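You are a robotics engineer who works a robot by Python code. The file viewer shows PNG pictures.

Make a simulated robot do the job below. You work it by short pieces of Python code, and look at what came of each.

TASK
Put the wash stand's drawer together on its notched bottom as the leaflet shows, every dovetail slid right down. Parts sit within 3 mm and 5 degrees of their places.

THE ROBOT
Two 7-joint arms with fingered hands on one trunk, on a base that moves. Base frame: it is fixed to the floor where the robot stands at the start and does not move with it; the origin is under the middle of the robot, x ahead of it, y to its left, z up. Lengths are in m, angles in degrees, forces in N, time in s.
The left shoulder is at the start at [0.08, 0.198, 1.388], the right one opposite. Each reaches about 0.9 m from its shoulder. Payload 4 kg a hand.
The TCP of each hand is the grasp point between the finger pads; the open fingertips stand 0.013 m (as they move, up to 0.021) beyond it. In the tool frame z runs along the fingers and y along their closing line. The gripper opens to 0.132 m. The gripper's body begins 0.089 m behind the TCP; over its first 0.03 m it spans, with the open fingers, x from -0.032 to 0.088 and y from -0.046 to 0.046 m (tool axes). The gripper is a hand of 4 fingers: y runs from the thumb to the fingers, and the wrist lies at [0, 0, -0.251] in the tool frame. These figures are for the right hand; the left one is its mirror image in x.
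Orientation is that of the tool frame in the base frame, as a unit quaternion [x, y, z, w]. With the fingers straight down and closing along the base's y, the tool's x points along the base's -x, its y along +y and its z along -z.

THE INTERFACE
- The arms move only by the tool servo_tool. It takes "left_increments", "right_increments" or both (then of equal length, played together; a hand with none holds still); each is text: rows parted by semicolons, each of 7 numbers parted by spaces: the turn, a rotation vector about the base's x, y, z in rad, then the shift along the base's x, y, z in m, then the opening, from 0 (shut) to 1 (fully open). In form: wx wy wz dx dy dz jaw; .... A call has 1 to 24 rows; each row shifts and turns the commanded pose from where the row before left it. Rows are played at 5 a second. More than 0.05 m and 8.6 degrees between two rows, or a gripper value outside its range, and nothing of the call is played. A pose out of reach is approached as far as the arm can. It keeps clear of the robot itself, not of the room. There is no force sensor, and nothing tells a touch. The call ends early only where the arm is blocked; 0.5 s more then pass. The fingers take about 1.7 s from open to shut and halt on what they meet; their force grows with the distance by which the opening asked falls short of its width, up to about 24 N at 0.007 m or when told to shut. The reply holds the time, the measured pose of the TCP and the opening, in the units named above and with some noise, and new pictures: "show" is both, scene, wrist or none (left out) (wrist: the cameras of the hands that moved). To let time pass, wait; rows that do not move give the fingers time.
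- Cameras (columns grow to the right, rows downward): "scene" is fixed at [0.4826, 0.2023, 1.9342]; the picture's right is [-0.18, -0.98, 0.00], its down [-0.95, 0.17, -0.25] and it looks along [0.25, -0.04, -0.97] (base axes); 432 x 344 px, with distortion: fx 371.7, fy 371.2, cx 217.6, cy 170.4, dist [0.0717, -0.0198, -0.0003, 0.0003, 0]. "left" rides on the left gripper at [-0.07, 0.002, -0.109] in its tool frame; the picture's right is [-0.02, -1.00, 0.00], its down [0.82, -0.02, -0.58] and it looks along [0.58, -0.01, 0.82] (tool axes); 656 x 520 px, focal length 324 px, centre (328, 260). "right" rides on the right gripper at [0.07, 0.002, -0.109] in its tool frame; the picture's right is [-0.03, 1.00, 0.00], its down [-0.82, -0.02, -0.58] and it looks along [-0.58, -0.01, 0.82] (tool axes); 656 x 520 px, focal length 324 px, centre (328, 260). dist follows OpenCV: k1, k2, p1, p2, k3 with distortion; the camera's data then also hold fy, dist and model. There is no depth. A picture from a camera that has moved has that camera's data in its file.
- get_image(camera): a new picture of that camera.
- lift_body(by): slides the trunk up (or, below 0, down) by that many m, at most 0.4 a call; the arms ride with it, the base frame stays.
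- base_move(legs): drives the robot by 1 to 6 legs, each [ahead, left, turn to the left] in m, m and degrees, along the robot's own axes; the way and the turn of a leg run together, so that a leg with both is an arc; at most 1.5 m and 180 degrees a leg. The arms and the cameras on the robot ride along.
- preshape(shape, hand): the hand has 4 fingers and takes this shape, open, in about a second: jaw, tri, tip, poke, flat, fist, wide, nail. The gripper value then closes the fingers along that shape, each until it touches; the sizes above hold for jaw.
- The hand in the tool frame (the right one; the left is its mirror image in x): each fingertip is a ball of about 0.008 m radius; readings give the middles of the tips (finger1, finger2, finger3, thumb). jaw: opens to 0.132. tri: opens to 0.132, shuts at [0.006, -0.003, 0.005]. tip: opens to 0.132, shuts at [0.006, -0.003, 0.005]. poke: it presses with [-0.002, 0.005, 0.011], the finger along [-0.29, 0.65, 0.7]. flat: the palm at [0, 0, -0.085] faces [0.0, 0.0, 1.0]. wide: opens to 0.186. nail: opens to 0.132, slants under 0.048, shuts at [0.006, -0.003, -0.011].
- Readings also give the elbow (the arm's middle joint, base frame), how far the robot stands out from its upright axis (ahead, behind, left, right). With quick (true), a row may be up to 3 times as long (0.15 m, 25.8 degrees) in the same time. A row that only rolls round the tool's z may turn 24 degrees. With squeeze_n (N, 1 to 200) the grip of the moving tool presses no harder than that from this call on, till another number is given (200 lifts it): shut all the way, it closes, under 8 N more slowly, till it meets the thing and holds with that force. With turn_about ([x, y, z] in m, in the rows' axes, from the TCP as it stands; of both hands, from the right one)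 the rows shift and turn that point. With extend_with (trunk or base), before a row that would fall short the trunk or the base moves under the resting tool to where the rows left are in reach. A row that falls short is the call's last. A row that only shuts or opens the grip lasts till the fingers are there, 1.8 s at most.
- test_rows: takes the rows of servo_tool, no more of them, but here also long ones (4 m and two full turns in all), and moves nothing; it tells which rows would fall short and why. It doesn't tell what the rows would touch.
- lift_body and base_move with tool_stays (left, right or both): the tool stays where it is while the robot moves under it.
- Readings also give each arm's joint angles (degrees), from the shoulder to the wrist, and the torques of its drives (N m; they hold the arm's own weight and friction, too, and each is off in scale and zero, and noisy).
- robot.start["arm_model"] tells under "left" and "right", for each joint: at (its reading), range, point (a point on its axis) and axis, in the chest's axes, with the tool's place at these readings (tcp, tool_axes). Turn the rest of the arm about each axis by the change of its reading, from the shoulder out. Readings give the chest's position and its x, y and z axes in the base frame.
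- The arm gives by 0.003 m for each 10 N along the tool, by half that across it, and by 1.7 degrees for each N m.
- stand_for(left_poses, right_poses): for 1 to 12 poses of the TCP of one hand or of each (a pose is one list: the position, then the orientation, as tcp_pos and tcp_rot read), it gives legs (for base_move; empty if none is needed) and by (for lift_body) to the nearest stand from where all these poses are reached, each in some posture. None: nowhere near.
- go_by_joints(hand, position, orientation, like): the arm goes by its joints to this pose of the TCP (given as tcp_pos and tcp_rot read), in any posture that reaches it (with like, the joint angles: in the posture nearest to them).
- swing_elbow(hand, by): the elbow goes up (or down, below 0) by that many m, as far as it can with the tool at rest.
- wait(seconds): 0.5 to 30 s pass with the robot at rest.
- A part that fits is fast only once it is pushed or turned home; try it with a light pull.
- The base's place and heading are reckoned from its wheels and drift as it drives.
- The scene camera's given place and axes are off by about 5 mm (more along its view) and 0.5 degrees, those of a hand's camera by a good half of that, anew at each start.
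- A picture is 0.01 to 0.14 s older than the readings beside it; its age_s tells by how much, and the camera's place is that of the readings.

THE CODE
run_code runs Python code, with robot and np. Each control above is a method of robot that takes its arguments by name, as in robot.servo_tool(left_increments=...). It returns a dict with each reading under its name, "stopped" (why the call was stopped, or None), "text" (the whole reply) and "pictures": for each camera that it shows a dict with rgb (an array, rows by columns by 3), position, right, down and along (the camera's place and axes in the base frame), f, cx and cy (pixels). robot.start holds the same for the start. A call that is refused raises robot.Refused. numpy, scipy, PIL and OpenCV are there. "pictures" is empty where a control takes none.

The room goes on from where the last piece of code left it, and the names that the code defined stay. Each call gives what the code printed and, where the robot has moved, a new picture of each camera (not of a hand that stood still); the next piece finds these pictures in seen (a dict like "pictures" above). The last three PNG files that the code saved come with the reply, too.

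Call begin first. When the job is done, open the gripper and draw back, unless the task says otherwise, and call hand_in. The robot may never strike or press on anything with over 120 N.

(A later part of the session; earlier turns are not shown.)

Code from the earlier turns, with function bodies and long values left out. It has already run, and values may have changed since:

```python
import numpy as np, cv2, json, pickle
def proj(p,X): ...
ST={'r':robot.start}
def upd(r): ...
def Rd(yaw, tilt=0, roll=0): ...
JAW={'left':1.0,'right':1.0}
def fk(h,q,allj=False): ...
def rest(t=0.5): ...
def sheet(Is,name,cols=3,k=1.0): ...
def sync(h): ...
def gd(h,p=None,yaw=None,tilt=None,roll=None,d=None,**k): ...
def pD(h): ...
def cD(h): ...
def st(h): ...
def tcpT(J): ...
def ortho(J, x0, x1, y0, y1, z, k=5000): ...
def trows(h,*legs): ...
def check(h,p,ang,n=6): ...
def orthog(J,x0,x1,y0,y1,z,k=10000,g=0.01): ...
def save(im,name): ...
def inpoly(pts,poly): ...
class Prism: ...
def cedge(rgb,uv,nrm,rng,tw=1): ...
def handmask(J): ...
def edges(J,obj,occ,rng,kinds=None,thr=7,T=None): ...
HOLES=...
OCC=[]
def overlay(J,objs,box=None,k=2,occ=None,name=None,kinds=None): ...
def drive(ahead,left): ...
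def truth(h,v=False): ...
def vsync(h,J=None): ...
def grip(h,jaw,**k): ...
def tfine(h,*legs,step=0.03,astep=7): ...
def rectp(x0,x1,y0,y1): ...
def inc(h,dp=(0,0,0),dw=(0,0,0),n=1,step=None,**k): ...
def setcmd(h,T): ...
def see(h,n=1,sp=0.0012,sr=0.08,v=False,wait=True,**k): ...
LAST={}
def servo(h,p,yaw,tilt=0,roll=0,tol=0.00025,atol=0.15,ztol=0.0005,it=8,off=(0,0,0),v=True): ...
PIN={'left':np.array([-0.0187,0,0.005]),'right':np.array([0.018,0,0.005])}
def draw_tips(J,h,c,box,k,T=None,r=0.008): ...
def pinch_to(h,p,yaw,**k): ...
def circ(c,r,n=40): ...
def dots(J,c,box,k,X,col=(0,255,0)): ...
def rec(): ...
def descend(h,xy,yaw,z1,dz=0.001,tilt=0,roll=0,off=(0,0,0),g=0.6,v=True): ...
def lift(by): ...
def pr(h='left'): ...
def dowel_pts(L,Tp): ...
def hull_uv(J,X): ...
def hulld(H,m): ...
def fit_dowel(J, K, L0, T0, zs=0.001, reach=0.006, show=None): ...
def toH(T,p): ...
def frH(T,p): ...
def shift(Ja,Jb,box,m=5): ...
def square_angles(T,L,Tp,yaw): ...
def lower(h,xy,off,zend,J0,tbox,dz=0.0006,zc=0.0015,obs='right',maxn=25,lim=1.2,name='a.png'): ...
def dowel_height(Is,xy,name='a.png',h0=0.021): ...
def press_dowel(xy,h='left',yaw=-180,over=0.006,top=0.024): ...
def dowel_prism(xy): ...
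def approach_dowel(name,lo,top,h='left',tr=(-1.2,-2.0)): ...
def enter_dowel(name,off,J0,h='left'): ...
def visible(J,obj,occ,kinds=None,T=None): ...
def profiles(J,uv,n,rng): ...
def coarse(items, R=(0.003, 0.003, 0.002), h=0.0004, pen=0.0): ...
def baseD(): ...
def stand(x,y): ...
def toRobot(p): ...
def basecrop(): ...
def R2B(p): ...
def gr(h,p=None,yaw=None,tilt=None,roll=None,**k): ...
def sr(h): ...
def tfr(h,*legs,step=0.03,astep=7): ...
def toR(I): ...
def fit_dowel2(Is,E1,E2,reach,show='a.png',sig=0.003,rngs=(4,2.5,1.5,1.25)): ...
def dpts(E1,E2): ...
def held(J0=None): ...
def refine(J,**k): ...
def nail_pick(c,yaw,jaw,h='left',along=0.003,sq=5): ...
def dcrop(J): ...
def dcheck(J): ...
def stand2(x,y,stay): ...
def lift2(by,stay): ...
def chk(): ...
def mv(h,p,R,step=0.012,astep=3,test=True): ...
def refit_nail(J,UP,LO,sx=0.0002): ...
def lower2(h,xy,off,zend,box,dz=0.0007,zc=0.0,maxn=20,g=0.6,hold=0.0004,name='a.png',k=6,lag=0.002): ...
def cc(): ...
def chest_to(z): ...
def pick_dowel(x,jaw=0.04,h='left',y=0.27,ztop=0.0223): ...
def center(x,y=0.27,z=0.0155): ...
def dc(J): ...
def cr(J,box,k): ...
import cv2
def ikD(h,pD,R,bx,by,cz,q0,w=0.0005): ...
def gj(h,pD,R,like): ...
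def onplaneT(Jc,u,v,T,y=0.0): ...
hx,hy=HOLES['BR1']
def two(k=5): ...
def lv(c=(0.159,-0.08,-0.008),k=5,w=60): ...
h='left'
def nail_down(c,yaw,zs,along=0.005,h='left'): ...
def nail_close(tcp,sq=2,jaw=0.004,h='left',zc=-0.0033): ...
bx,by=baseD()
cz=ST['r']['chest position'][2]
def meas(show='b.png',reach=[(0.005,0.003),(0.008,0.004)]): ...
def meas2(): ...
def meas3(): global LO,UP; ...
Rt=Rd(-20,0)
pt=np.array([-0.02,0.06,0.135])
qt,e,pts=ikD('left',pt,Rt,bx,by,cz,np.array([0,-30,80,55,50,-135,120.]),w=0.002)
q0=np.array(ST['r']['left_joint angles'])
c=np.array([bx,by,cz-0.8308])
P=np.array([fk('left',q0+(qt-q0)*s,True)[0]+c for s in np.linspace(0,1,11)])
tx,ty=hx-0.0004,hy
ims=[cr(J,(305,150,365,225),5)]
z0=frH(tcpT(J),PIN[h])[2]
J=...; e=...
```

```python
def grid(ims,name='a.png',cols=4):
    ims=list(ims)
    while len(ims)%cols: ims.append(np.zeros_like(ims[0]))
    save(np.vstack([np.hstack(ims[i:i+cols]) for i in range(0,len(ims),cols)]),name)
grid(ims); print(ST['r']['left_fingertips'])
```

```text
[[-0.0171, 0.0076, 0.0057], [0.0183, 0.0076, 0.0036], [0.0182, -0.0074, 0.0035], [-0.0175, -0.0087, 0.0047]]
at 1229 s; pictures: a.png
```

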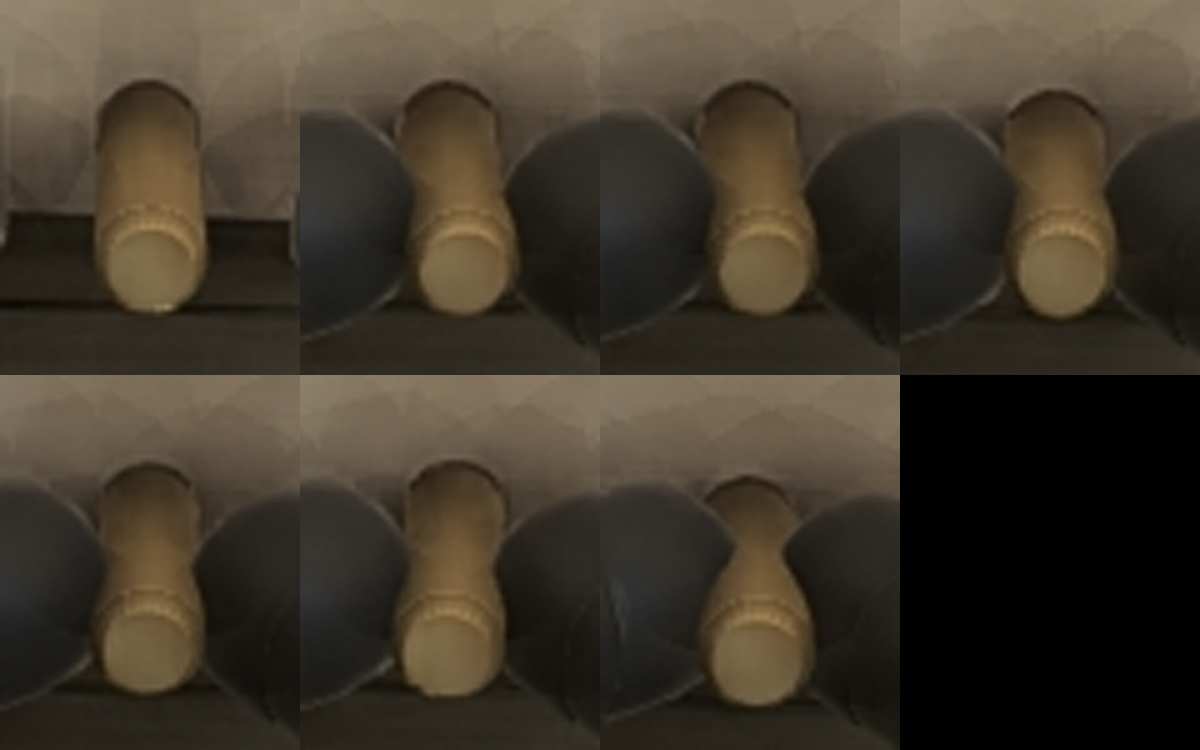

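```python
grip(h,0.2); 
inc(h,(0,0,0.045),step=0.008)
J=see(h,2,v=True); Jr=see('right',2)
print(dowel_height([J,Jr],(hx,hy),name='a.png',h0=0.025))
```

```text
refine left (98, 102, 0.09) shift [-0.36  0.11  0.39] [-0.06  0.    0.02] bias [-1.8 -4.7 -0.3]
[-1.67  0.61 28.46]
at 1233 s; pictures: scene, left, a.png
```

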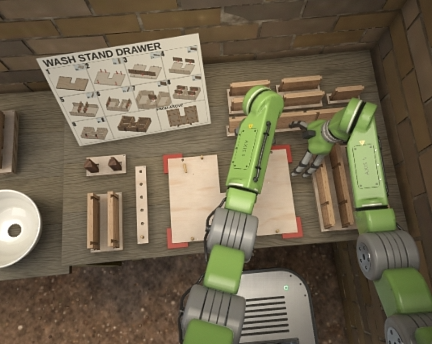

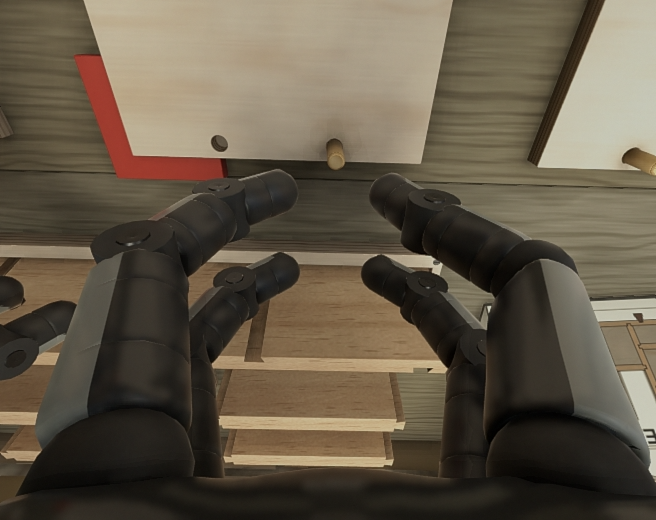

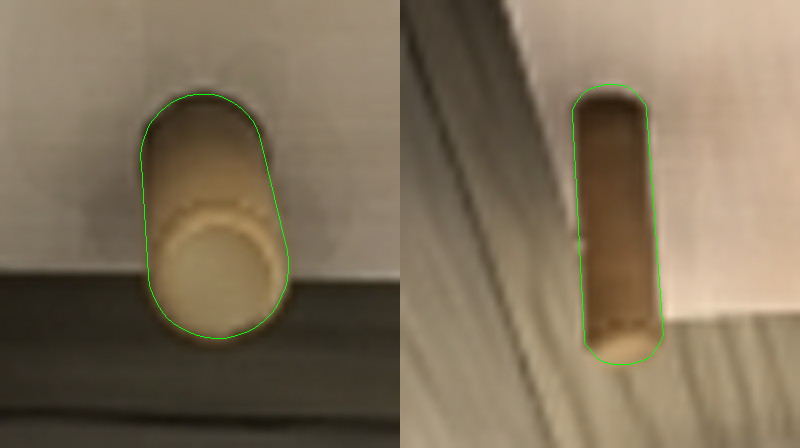

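```python
vsync(h,J)
tx,ty=hx-0.0015,hy+0.0005
grip(h,0.0,squeeze_n=10); rest(0.5)
PP=np.array([-0.0179,-0.0003,0.005])
gd(h,(tx+0.0179,ty-0.0003,0.054),-180,0,0,step=0.006)
out=lower2(h,(tx,ty),PP,0.0405,(305,145,365,220),dz=0.002)
def pv():
    J=see(h,2); Jr=see('right',2,wait=False)
    u=np.array(proj(Jr,np.array([hx,hy,0.016]))).ravel().astype(int)
    p=frH(tcpT(J),PP); ft=np.array(ST['r'][h+'_fingertips'])[[0,3]]
    print(np.round((p-[hx,hy,0])*1000,2),np.round(ft*1000,1).tolist(),np.round(ST['r'][h+'_joint torques'][1:4],1))
    return J,p,np.vstack([cr(J,(310,145,360,205),6),cr(Jr,(u[0]-25,u[1]-25,u[0]+25,u[1]+30),6)])
J,p,im=pv(); ims=[im]
for i in range(4):
    e=np.array([tx,ty])-p[:2]; d=np.where(np.abs(e)>0.0003,0.6*e,0)
    inc(h,(d[0],d[1],-0.0012),n=1); J,p,im=pv(); ims.append(im)
grid(ims,'a.png',5)
```

```text
[0.88 0.56] z 49.20 cmd 49.20 (92, 97, 0.1) [17.05, 10.63, 6.75]
   [-0.45 -0.27] z 47.73 cmd 47.70 (94, 99, 0.11) [17.64, 11.14, 6.67]
   [-0.38  0.32] z 46.52 cmd 46.23 (92, 97, 0.09) [17.21, 11.08, 7.1]
   [ 0.48 -0.37] z 45.04 cmd 45.02 (89, 93, 0.13) [17.43, 10.8, 6.8]
   [-0.21 -0.59] z 42.94 cmd 43.54 (86, 92, 0.08) [16.99, 10.87, 7.09]
   [-0.47 -0.12] z 42.05 cmd 41.44 (86, 92, 0.07) [17.28, 10.98, 6.51]
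   [0.14 0.33] z 40.06 cmd 40.55 (86, 91, 0.08) [17.63, 10.76, 6.61]
[-1.65  0.18 40.05] [[-18.0, 7.4, 5.0], [-17.8, -4.5, 4.9]] [17.4 11.1  6.7]
[-2.18  0.78 39.11] [[-18.0, 7.4, 5.0], [-17.8, -4.5, 4.9]] [17.5 10.7  6.4]
[-1.84  1.28 38.23] [[-18.0, 7.4, 5.0], [-17.8, -4.5, 4.9]] [17.5 10.9  6.6]
[-1.06  0.47 37.1 ] [[-18.0, 7.4, 5.0], [-17.8, -4.5, 4.9]] [18.1 10.5  6.3]
[-1.68 -0.07 36.5 ] [[-18.0, 7.4, 5.0], [-17.8, -4.5, 4.9]] [17.  10.4  6.5]
at 1248 s; pictures: scene, left, a.png
```

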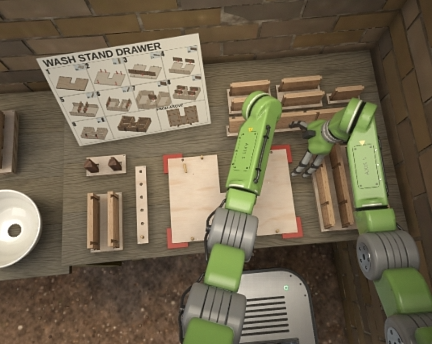

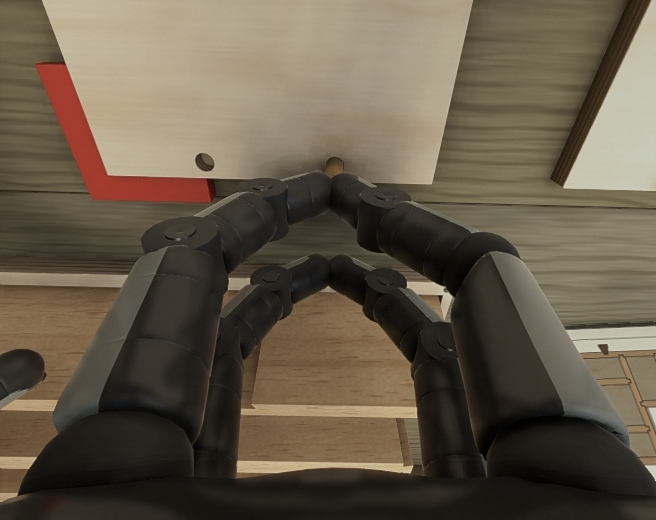

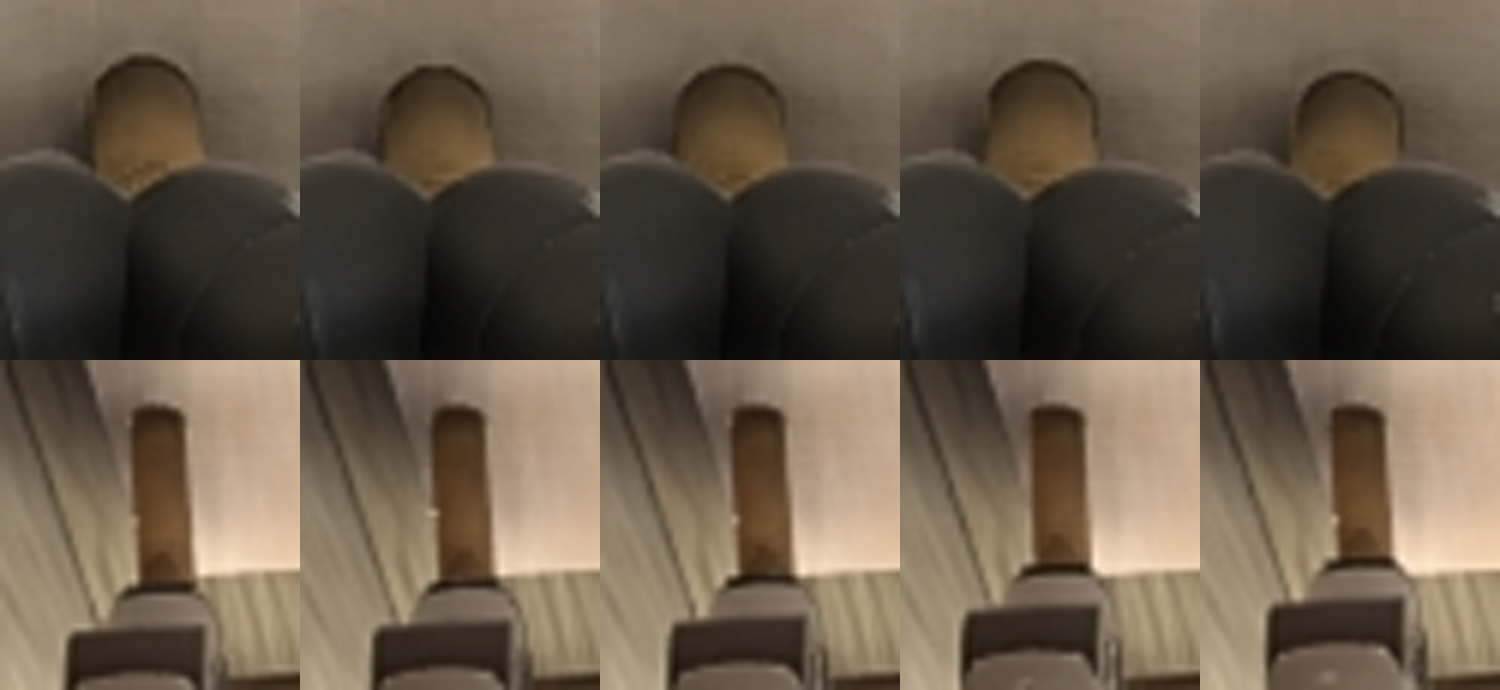

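```python
ims=[]
tgt=np.array([hx+0.0001,hy+0.0008])
for i in range(5):
    e=tgt-p[:2]; d=np.clip(np.where(np.abs(e)>0.0003,0.6*e,0),-0.0008,0.0008)
    inc(h,(d[0],d[1],-0.0006 if np.abs(e).max()>0.001 else -0.0013),n=1); J,p,im=pv(); ims.append(im)
grid(ims,'a.png',5)
```

```text
[-1.13  0.62 35.9 ] [[-18.0, 7.4, 5.0], [-17.8, -4.5, 4.9]] [16.6 10.3  6.2]
[-0.88  0.19 35.67] [[-18.0, 7.4, 5.0], [-17.8, -4.5, 4.9]] [16.5 10.1  6. ]
[ 0.16  0.78 34.61] [[-18.0, 7.4, 5.0], [-17.8, -4.5, 4.9]] [15.8  9.5  6. ]
[ 0.01  0.13 34.06] [[-18.0, 7.4, 5.0], [-17.8, -4.5, 4.9]] [15.3  8.8  5.7]
[ 0.23  0.47 33.14] [[-18.0, 7.4, 5.0], [-17.8, -4.5, 4.9]] [15.   8.8  5.4]
at 1253 s; pictures: scene, left, a.png
```

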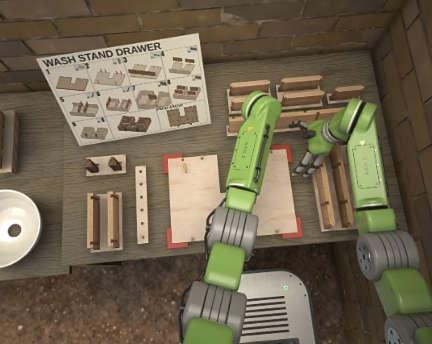

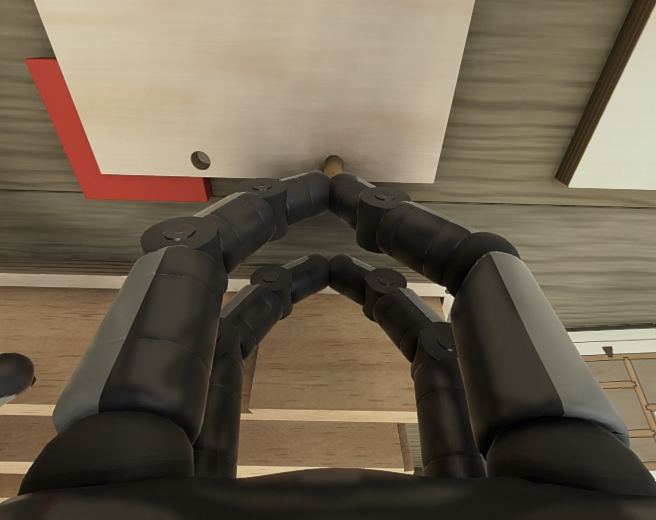

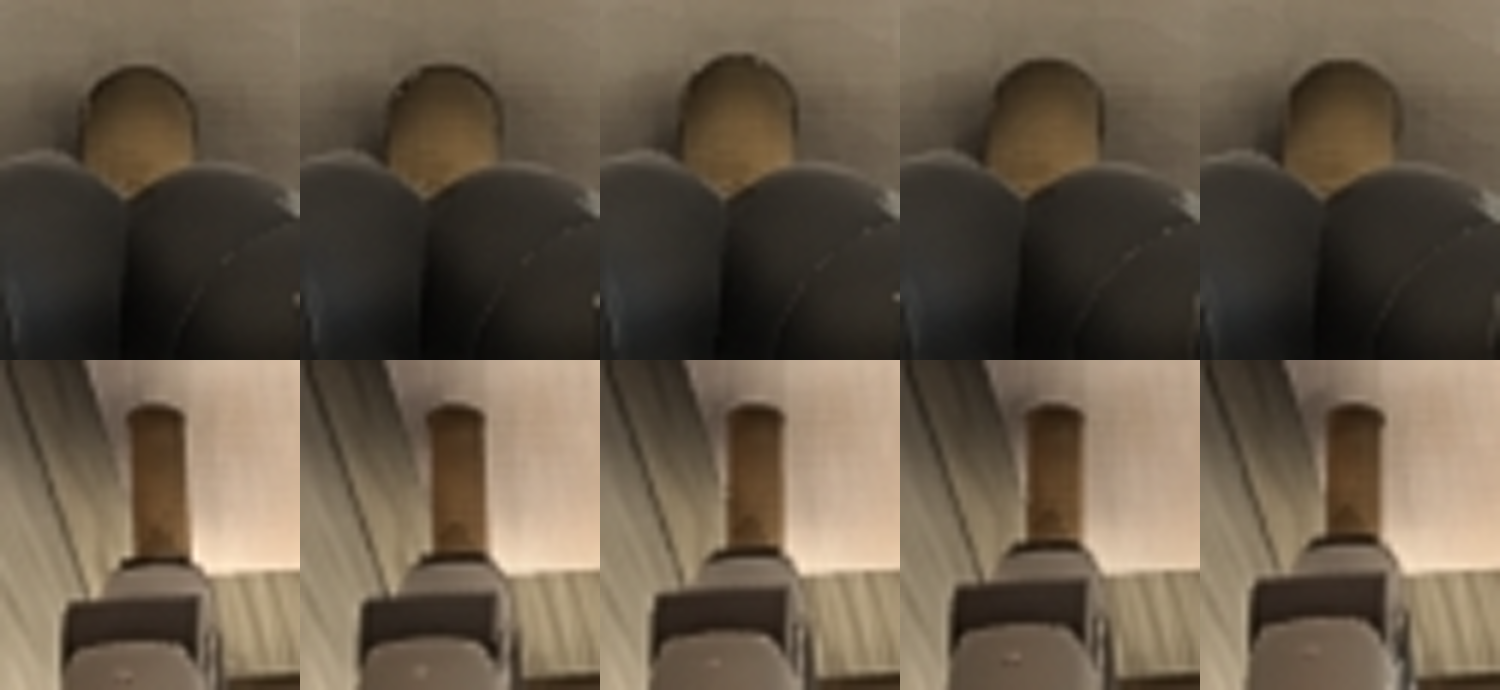

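```python
ims=[]
tgt=np.array([hx-0.0001,hy+0.0008])
for i in range(10):
    e=tgt-p[:2]; d=np.clip(np.where(np.abs(e)>0.0003,0.6*e,0),-0.0008,0.0008)
    inc(h,(d[0],d[1],-0.0008 if np.abs(e).max()>0.001 else -0.0016),n=1); J,p,im=pv(); ims.append(im)
    if ST['r'][h+'_joint torques'][1]<9.5 or p[2]<0.0245: break
grid([cv2.resize(i,None,fx=0.7,fy=0.7) for i in ims],'a.png',5)
```

```text
[ 0.68  0.84 32.59] [[-18.0, 7.4, 5.0], [-17.8, -4.5, 4.9]] [14.4  8.3  4.7]
[-0.21  0.23 31.82] [[-18.0, 7.4, 5.0], [-17.7, -3.3, 4.3]] [13.1  7.6  4.5]
[ 0.29  0.16 31.13] [[-18.0, 7.4, 5.0], [-17.7, -3.3, 4.3]] [13.   6.9  4.3]
[-1.    1.32 28.6 ] [[-18.0, 7.4, 5.0], [-17.7, -3.3, 4.3]] [13.   7.5  4.8]
[-0.34  1.4  26.71] [[-18.0, 7.4, 5.0], [-17.7, -3.3, 4.3]] [12.9  7.1  4.2]
[ 0.7   0.41 26.51] [[-18.0, 7.4, 5.0], [-18.7, -3.3, 3.6]] [12.9  6.6  3.9]
[ 0.87  0.65 26.35] [[-18.0, 7.4, 5.0], [-18.7, -3.3, 3.6]] [11.6  6.1  3.2]
[ 0.61  0.92 26.04] [[-17.8, 8.0, 5.0], [-18.7, -3.3, 3.6]] [10.6  5.3  2.8]
[ 0.74  1.25 25.74] [[-17.6, 8.7, 5.4], [-18.6, -1.8, 3.8]] [9.7 4.  2.2]
[ 1.18  0.52 25.23] [[-17.6, 8.7, 5.4], [-18.6, -1.8, 3.8]] [8.3 3.4 1.9]
at 1263 s; pictures: scene, left, a.png
```

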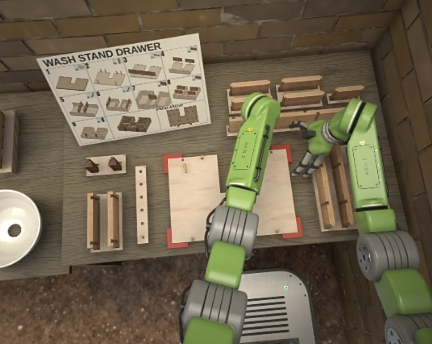

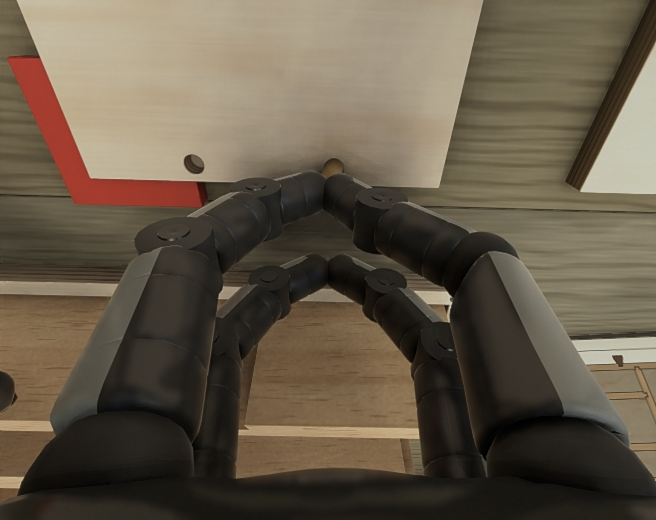

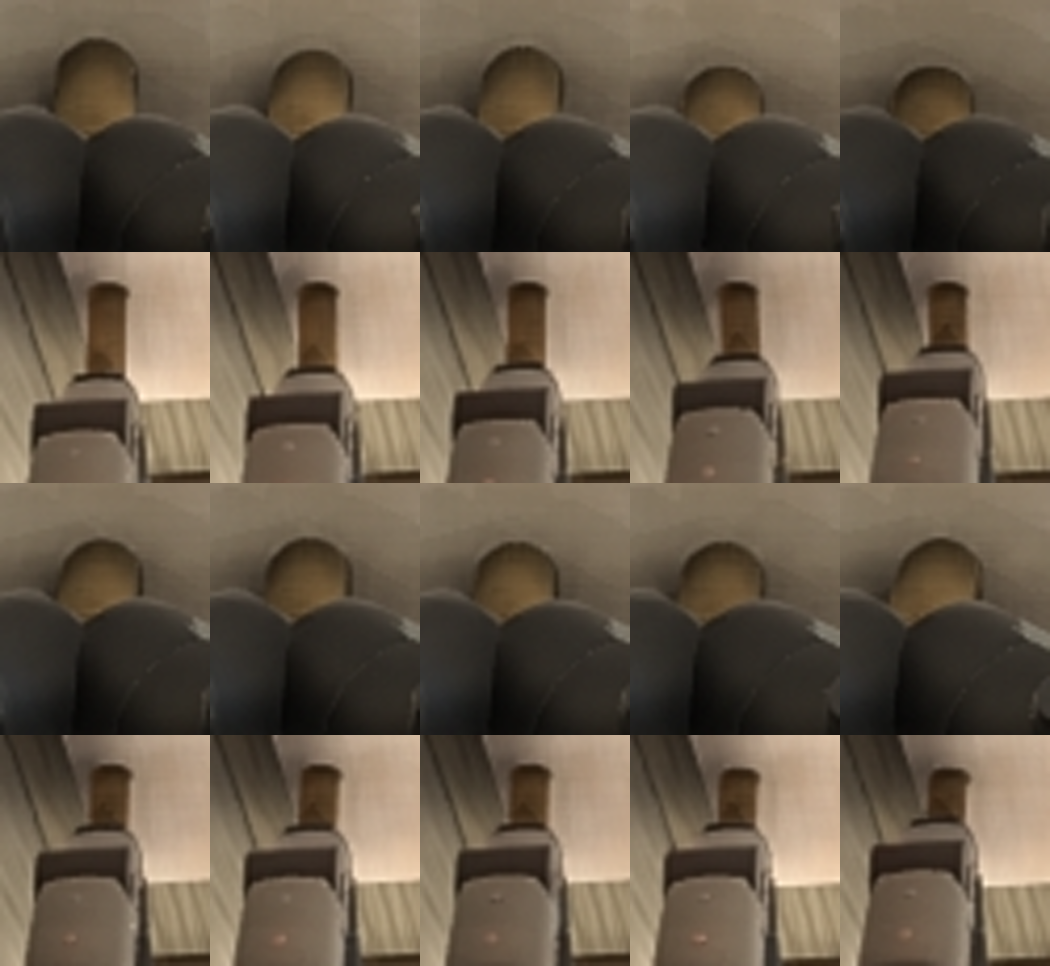

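```python
inc(h,(0,0,0.015),step=0.004); inc(h,(0,0,0.035),step=0.01); grip(h,0.25)
J=see(h,2,v=True); Jr=see('right',2)
print(dowel_height([J,Jr],(hx,hy),name='a.png',h0=0.020))
```

```text
refine left (99, 104, 0.07) shift [-0.49  0.11 -0.57] [-0.02 -0.    0.03] bias [-2.2 -4.7 -0.4]
[-0.82 -0.02 19.46]
at 1267 s; pictures: scene, left, a.png
```

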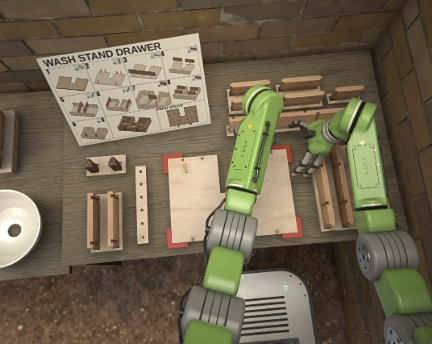

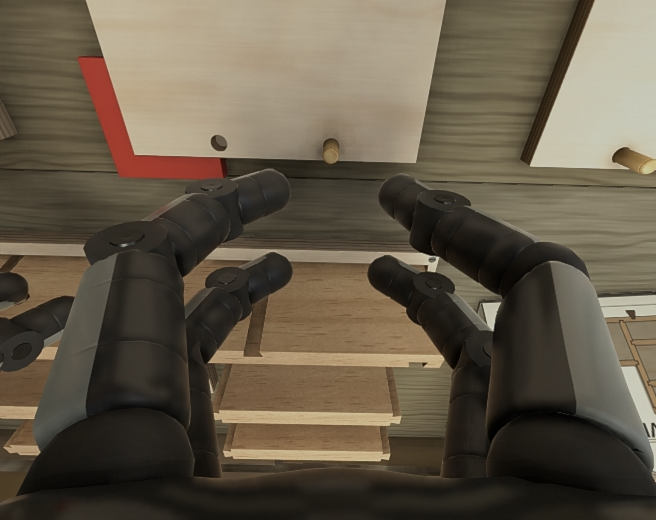

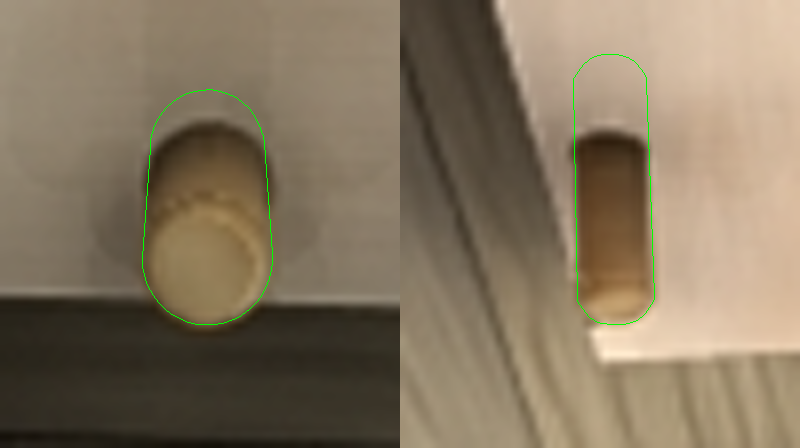

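```python
OCC.append(dowel_prism(HOLES['BR1']))
gd('right',(0.06,-0.27,0.14),60,-5,0,step=0.02,astep=6)
gd('right',(0.0,-0.31,0.15),0,0,0,step=0.02,astep=8)
gd(h,(0.0,0.0,0.11),-180,0,0,step=0.025)
stand(-0.44,0.10); sync('left'); sync('right')
J=see(h,1,v=True,R=0.007,sp=0.003,sr=0.3); vsync(h,J)
gd(h,(-0.105+0.0176,0.27,0.08),-180,0,0,step=0.02,jaw=0.16)
J=see(h,1,v=True,R=0.004,sp=0.002,sr=0.2); vsync(h,J)
gd(h,(-0.105+0.0176,0.2697,0.036),-180,0,0,step=0.008)
out=lower2(h,(-0.105,0.27),PIN[h],0.0162,(305,145,365,220),dz=0.002)
J=LAST[h]; save(cr(J,(290,140,380,230),6),'b.png'); st(h)
```

```text
base at [-0.4465  0.1013] [0.2521, 0.2745, -5.2] None
  refine left (136, 137, 0.07) shift [3.46 0.9  0.38] [0.16 0.03 0.08] bias [ 0.6 -4.  -0.1]
  refine left (159, 159, 0.11) shift [ 1.27  1.43 -0.57] [-0.01  0.12 -0.05] bias [ 1.6 -2.8 -0.5]
   [-0.88 -0.42] z 32.46 cmd 32.46 (131, 131, 0.08) [4.28, 8.21, 6.72]
   [0.32 0.48] z 30.70 cmd 30.96 (132, 132, 0.09) [4.32, 7.78, 6.62]
   [0.41 0.44] z 29.20 cmd 29.20 (131, 131, 0.09) [3.94, 7.93, 6.4]
   [-0.38 -0.43] z 27.08 cmd 27.70 (130, 130, 0.09) [4.02, 7.91, 6.75]
   [ 0.73 -0.5 ] z 25.70 cmd 25.58 (128, 128, 0.09) [4.11, 7.7, 6.5]
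   [-0.1  -0.48] z 24.22 cmd 24.20 (126, 127, 0.09) [3.92, 7.8, 6.91]
   [0.08 0.5 ] z 22.57 cmd 22.72 (128, 128, 0.1) [4.29, 7.92, 6.62]
   [0.16 0.42] z 21.19 cmd 21.07 (127, 128, 0.08) [4.22, 7.56, 6.52]
   [ 0.35 -0.09] z 19.66 cmd 19.69 (126, 126, 0.09) [4.04, 7.54, 6.77]
   [-0.5  -0.06] z 18.16 cmd 18.16 (127, 128, 0.09) [3.84, 7.71, 6.56]
   [-0.15 -0.13] z 16.53 cmd 16.66 (126, 126, 0.09) [4.56, 7.85, 6.43]
   [-0.03 -0.15] z 15.08 cmd 15.03 (126, 126, 0.09) [4.26, 8.03, 6.66]
left t=1292.1 D=[-88.3 271.8  20.2] ang=[-179.5    0.2   -0.1] err=[-0.9  1.9  0.1] w=19.1 q=[-6.6, -36.7, 47.7, 87.1, 41.5, -120.9, -42.2] el=[-0.4   0.3   0.26]
at 1292 s; pictures: scene, right, left, b.png
```

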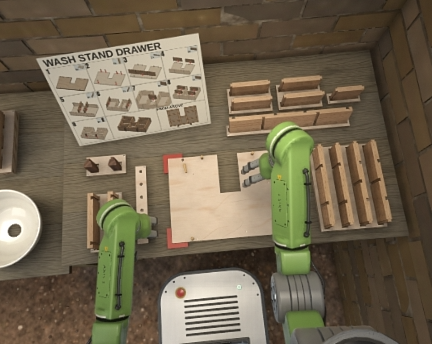

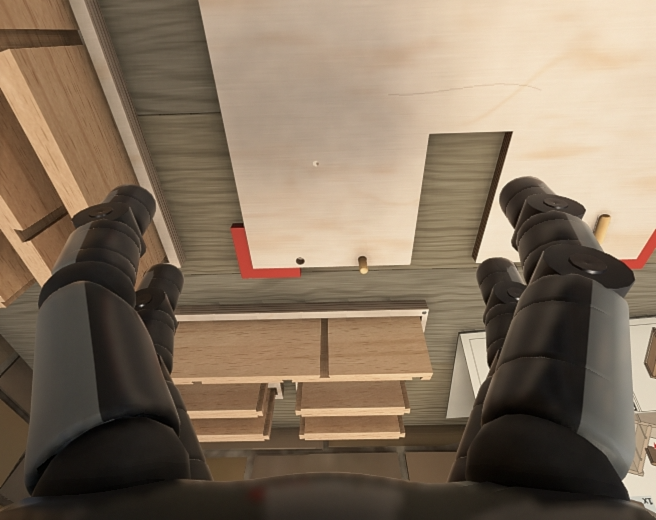

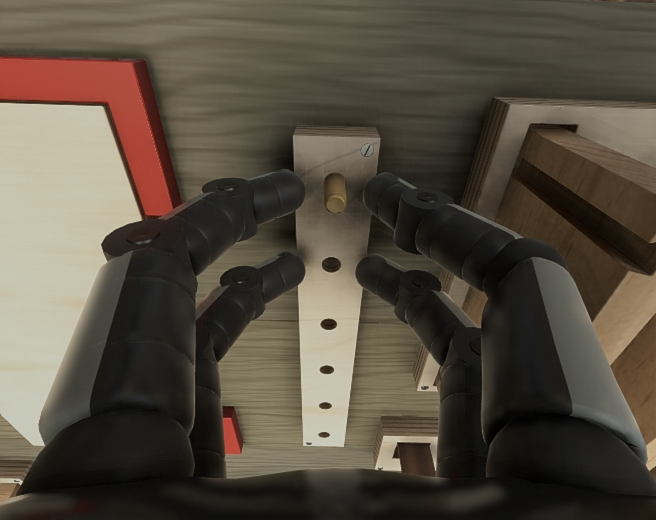

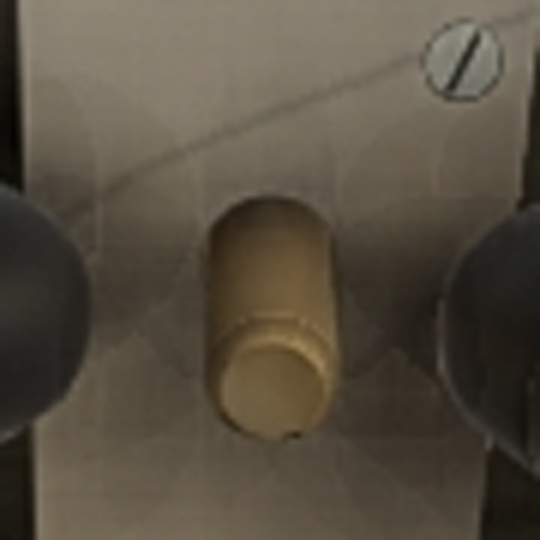

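```python
for i in range(4):
    e=np.array([-0.1041,0.27])-frH(tcpT(J),PIN[h])[:2]; print(np.round(e*1000,2))
    if abs(e[0])<0.0003 and abs(e[1])<0.0006: break
    inc(h,(0.7*e[0],0.5*e[1],0),n=1); J=see(h,2)
ims=[cr(J,(300,150,370,230),4)]; zp=frH(tcpT(J),PIN[h])[2]; print(zp)
grip(h,0.045,squeeze_n=2.5); rest(0.8)
J=see(h,2); ims.append(cr(J,(300,150,370,230),4)); T0=tcpT(J)
for i,dz in enumerate([0.003,0.004,0.005,0.008]):
    inc(h,(0,0,dz),n=2); J=see(h,1); ims.append(cr(J,(300,150,370,230),4))
grid(ims,'a.png',3); print(ST['r']['left_fingertips'])
```

```text
[ 0.87 -0.15]
[ 0.86 -0.15]
[ 0.04 -0.17]
0.014639310298604897
[[-0.018, 0.012, 0.0062], [0.0184, 0.0109, 0.005], [0.0178, -0.0106, 0.0052], [-0.0184, -0.0102, 0.0063]]
at 1302 s; pictures: scene, left, a.png
```

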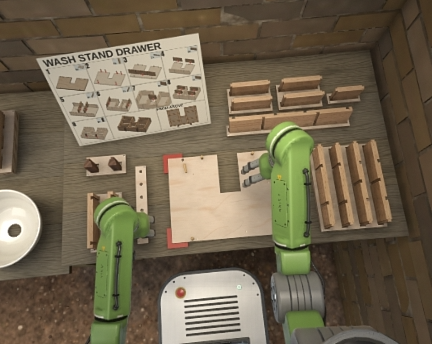

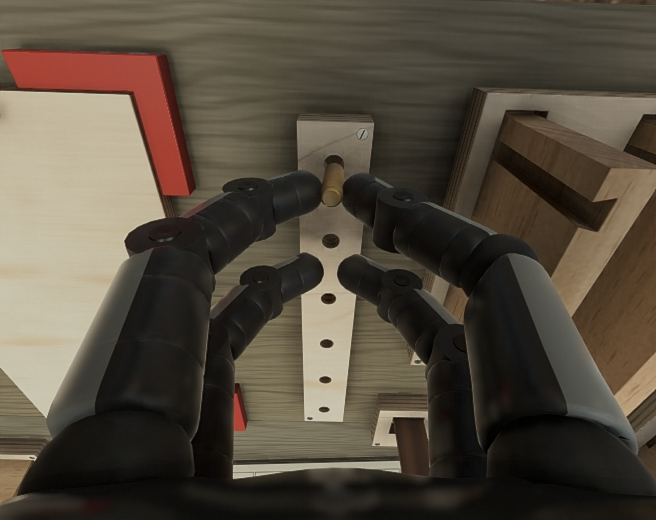

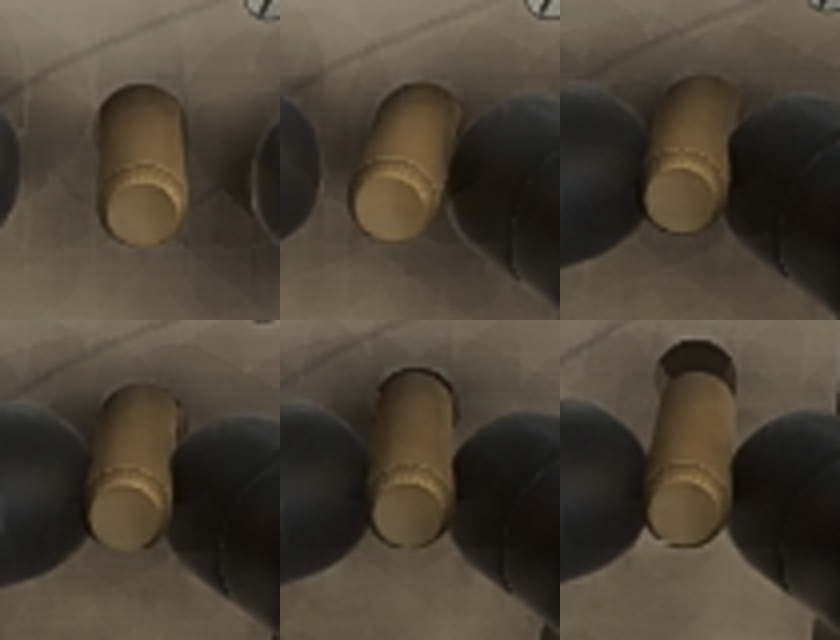

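```python
ims=[cr(J,(300,150,370,230),4)]
rest(3); J=see(h,1); ims.append(cr(J,(300,150,370,230),4))
gd(h,d=(0.03,-0.02,0.03),step=0.006)
gd(h,(-0.02,0.16,0.085),-180,0,0,step=0.012)
J=see(h,1); ims.append(cr(J,(300,150,370,230),4)); print(ST['r']['left_fingertips'])
grid(ims,'a.png',3); sr('left'); sr('right')
```

```text
[[-0.017, 0.0115, 0.0042], [0.0184, 0.0109, 0.005], [0.0178, -0.0106, 0.0052], [-0.0184, -0.0102, 0.0063]]
left 1310.6 R [424.6  57.9 916.7] [-180.2    0.3   -0.1] [-22.7, -23.3, 59.9, 69.8, 50.0, -134.6, -17.4] el [0.14 0.17 1.12] chest 1.384 w 0.0048 [0.513, 0.275, 0.296, 0.297]
right 1310.6 R [ 458.3 -211.3  979.6] [-0.5  0.1 -0.1] [2.4, -24.0, 70.6, 67.0, 118.0, 150.3, 26.2] el [ 0.16 -0.2   1.14] chest 1.384 w 0.131 [0.513, 0.275, 0.296, 0.297]
at 1311 s; pictures: scene, left, a.png
```

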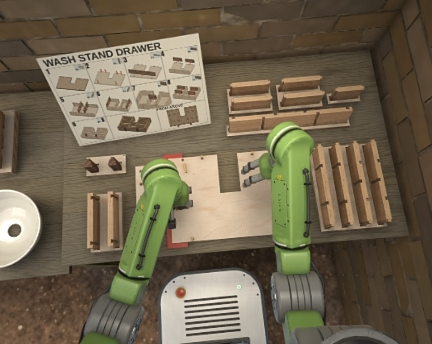

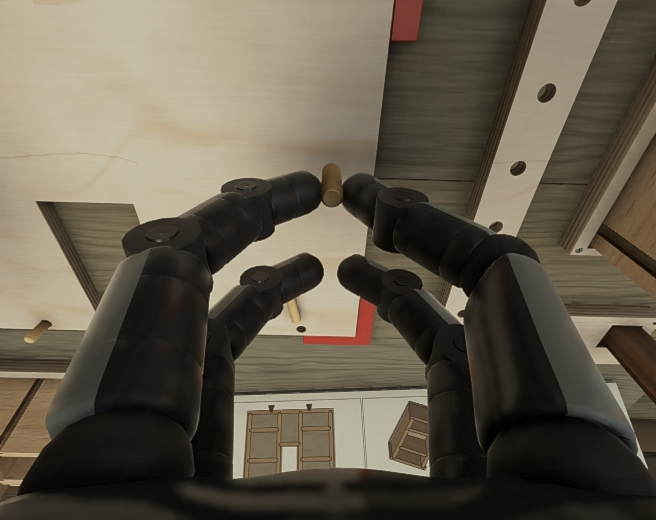

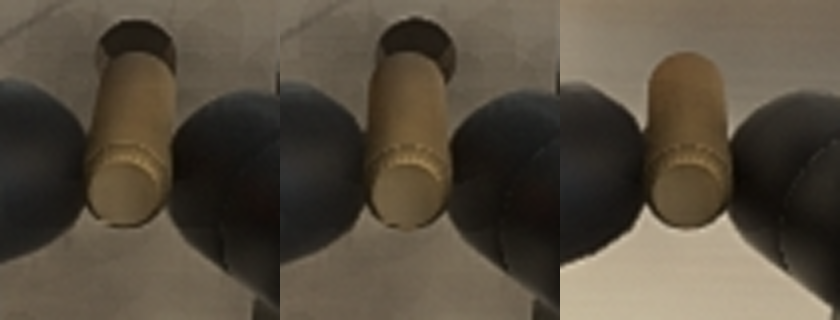

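```python
stand(-0.40,-0.10); sync('left'); sync('right')
hx,hy=HOLES['BR2']
gd('right',(0.09,-0.30,0.13),85,-10,0,step=0.02,astep=7)
gd('right',(0.10,-0.275,0.10),85,-20,0,step=0.015,astep=5)
J=see(h,1,v=True,R=0.007,sp=0.003,sr=0.3); vsync(h,J)
gd(h,(hx+0.0176,hy,0.075),-180,0,0,step=0.012)
gd(h,(hx+0.0176,hy,0.046),-180,0,0,step=0.008)
J=see(h,2,v=True,R=0.004,sp=0.002,sr=0.2); Jr=see('right',2,v=True,R=0.007,sp=0.003,sr=0.3); T=tcpT(J)
LO=np.array([-0.018,0.0003,0.029]); UP=np.array([-0.018,0.0008,0.0003])
o=fit_dowel2([J,Jr],frH(T,LO),frH(T,UP),[(0.008,0.003),(0.002,0)],show='a.png',sig=0.001)
print(np.round(toH(T,o[0])*1000,2),np.round(toH(T,o[1])*1000,2),np.round((o[0]-[hx,hy,0])*1000,2))
```

```text
base at [-0.3977 -0.1076] [0.2796, 0.0618, -5.2] None
  refine left (66, 66, 0.04) shift [-2.35 -0.32 -0.18] [ 0.07 -0.02 -0.06] bias [-0.7 -2.9 -0.6]
  refine left (52, 57, 0.07) shift [-1.2  -0.74  0.88] [ 0.03 -0.04 -0.04] bias [-1.6 -3.5  0.1]
  refine right (205, 209, 0.17) shift [ 0.85  1.28 -1.48] [0.02 0.08 0.2 ] bias [-2.1 -2.9 -0.5]
[-19.13   1.    26.68] [-18.83   0.84   0.26] [-1.62 -0.38 19.33]
at 1323 s; pictures: scene, right, left, a.png
```

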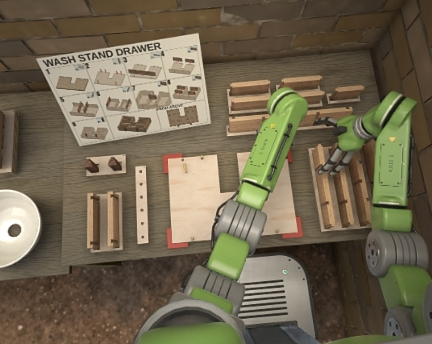

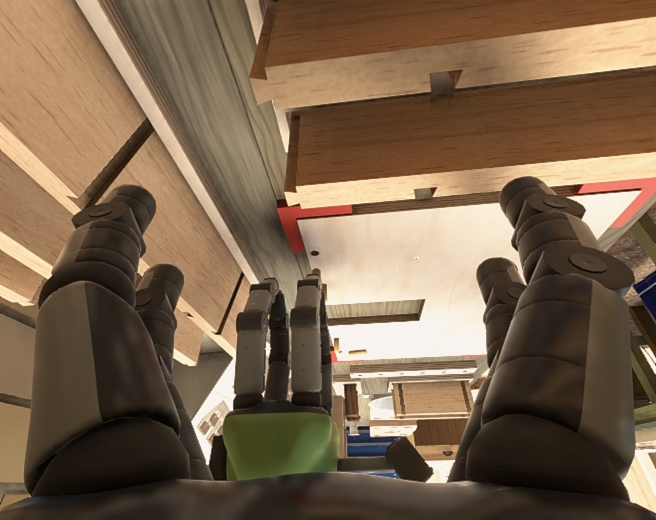

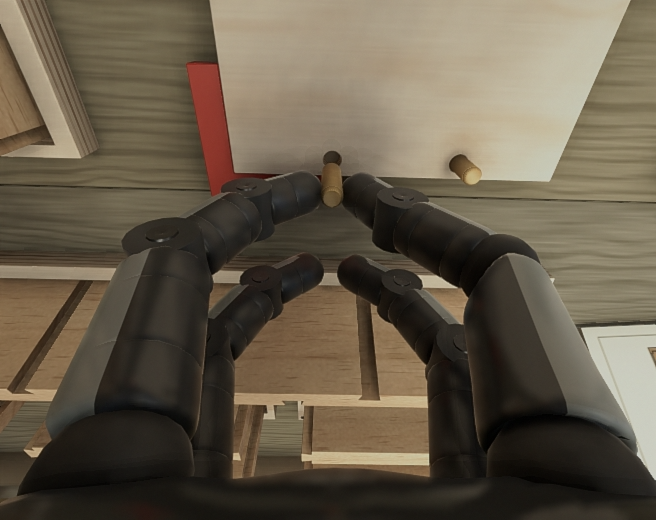

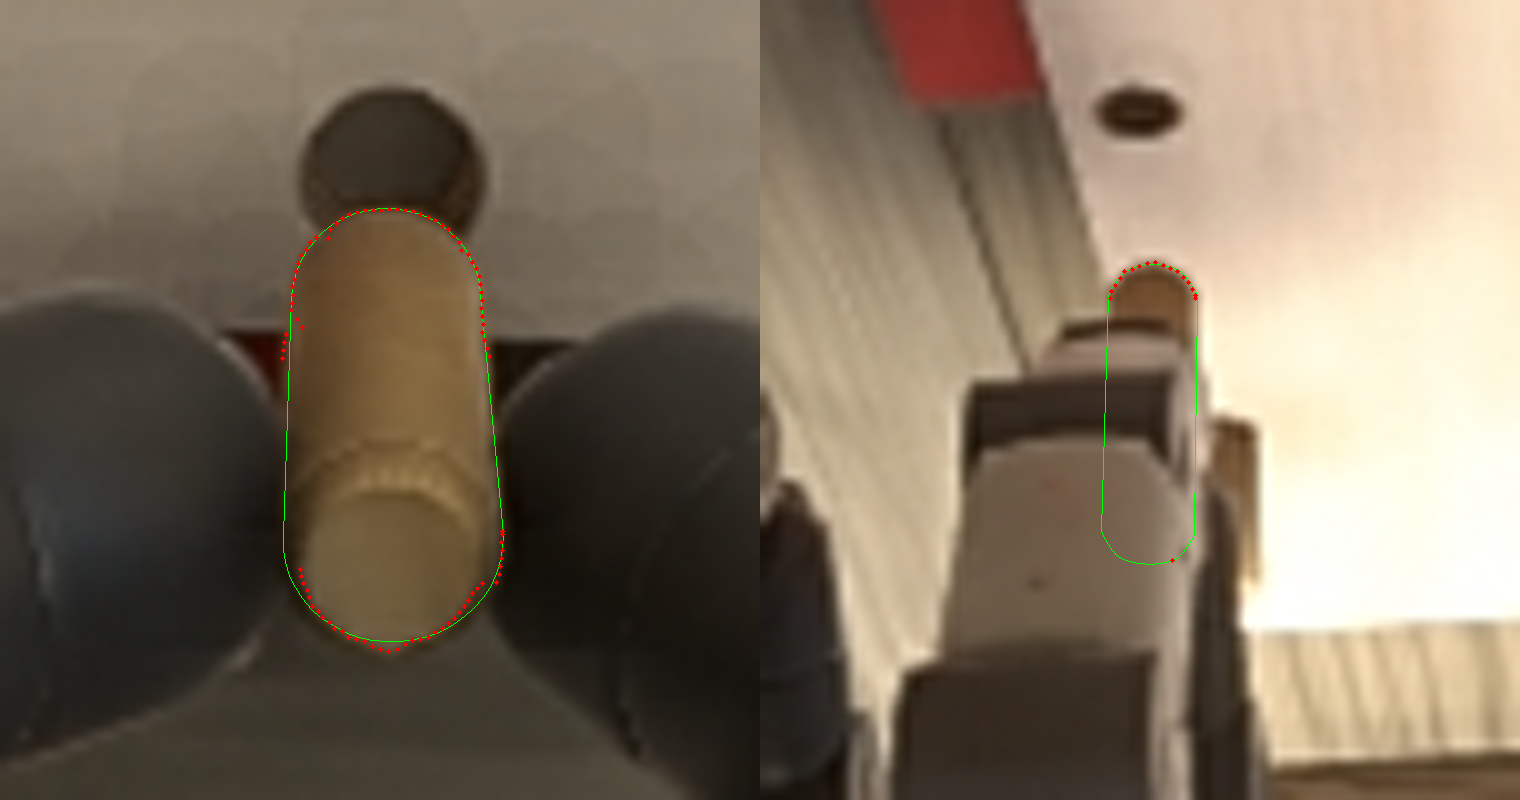

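```python
LO=toH(T,o[0]); UP=np.array([-0.0188,0.0008,-0.002])
inc(h,(0.0014,0.0003,-0.006),n=3)
out=lower2(h,(hx,hy),LO,0.0052,(305,145,365,220),dz=0.001)
J=see(h,2); Jr=see('right',2); T=tcpT(J)
o=fit_dowel2([J,Jr],frH(T,LO),frH(T,UP),[(0.008,0.003),(0.002,0)],show='a.png',sig=0.001,rngs=(2,1.5,1.25))
print(np.round(toH(T,o[0])*1000,2),np.round(toH(T,o[1])*1000,2),np.round((o[0]-[hx,hy,0])*1000,2))
```

```text
[-0.11  0.27] z 13.57 cmd 13.57 (50, 55, 0.08) [15.28, 10.99, 6.89]
   [-0.19  0.89] z 12.80 cmd 12.07 (51, 56, 0.07) [15.6, 11.17, 6.84]
   [-0.3   0.52] z 11.04 cmd 11.30 (49, 54, 0.06) [15.36, 10.79, 6.73]
   [-0.53  0.25] z 10.07 cmd 9.54 (49, 54, 0.06) [15.74, 10.67, 6.77]
   [ 0.28 -0.54] z 8.54 cmd 8.57 (46, 51, 0.1) [15.16, 10.98, 6.81]
   [0.22 0.24] z 6.60 cmd 7.04 (42, 50, 0.06) [15.74, 10.91, 6.73]
   [-0.07 -0.3 ] z 5.09 cmd 5.10 (40, 49, 0.08) [15.33, 10.84, 6.46]
[-19.23   1.21  26.16] [-19.63   0.37  -1.84] [-0.07  0.1   5.55]
at 1331 s; pictures: scene, left, a.png
```

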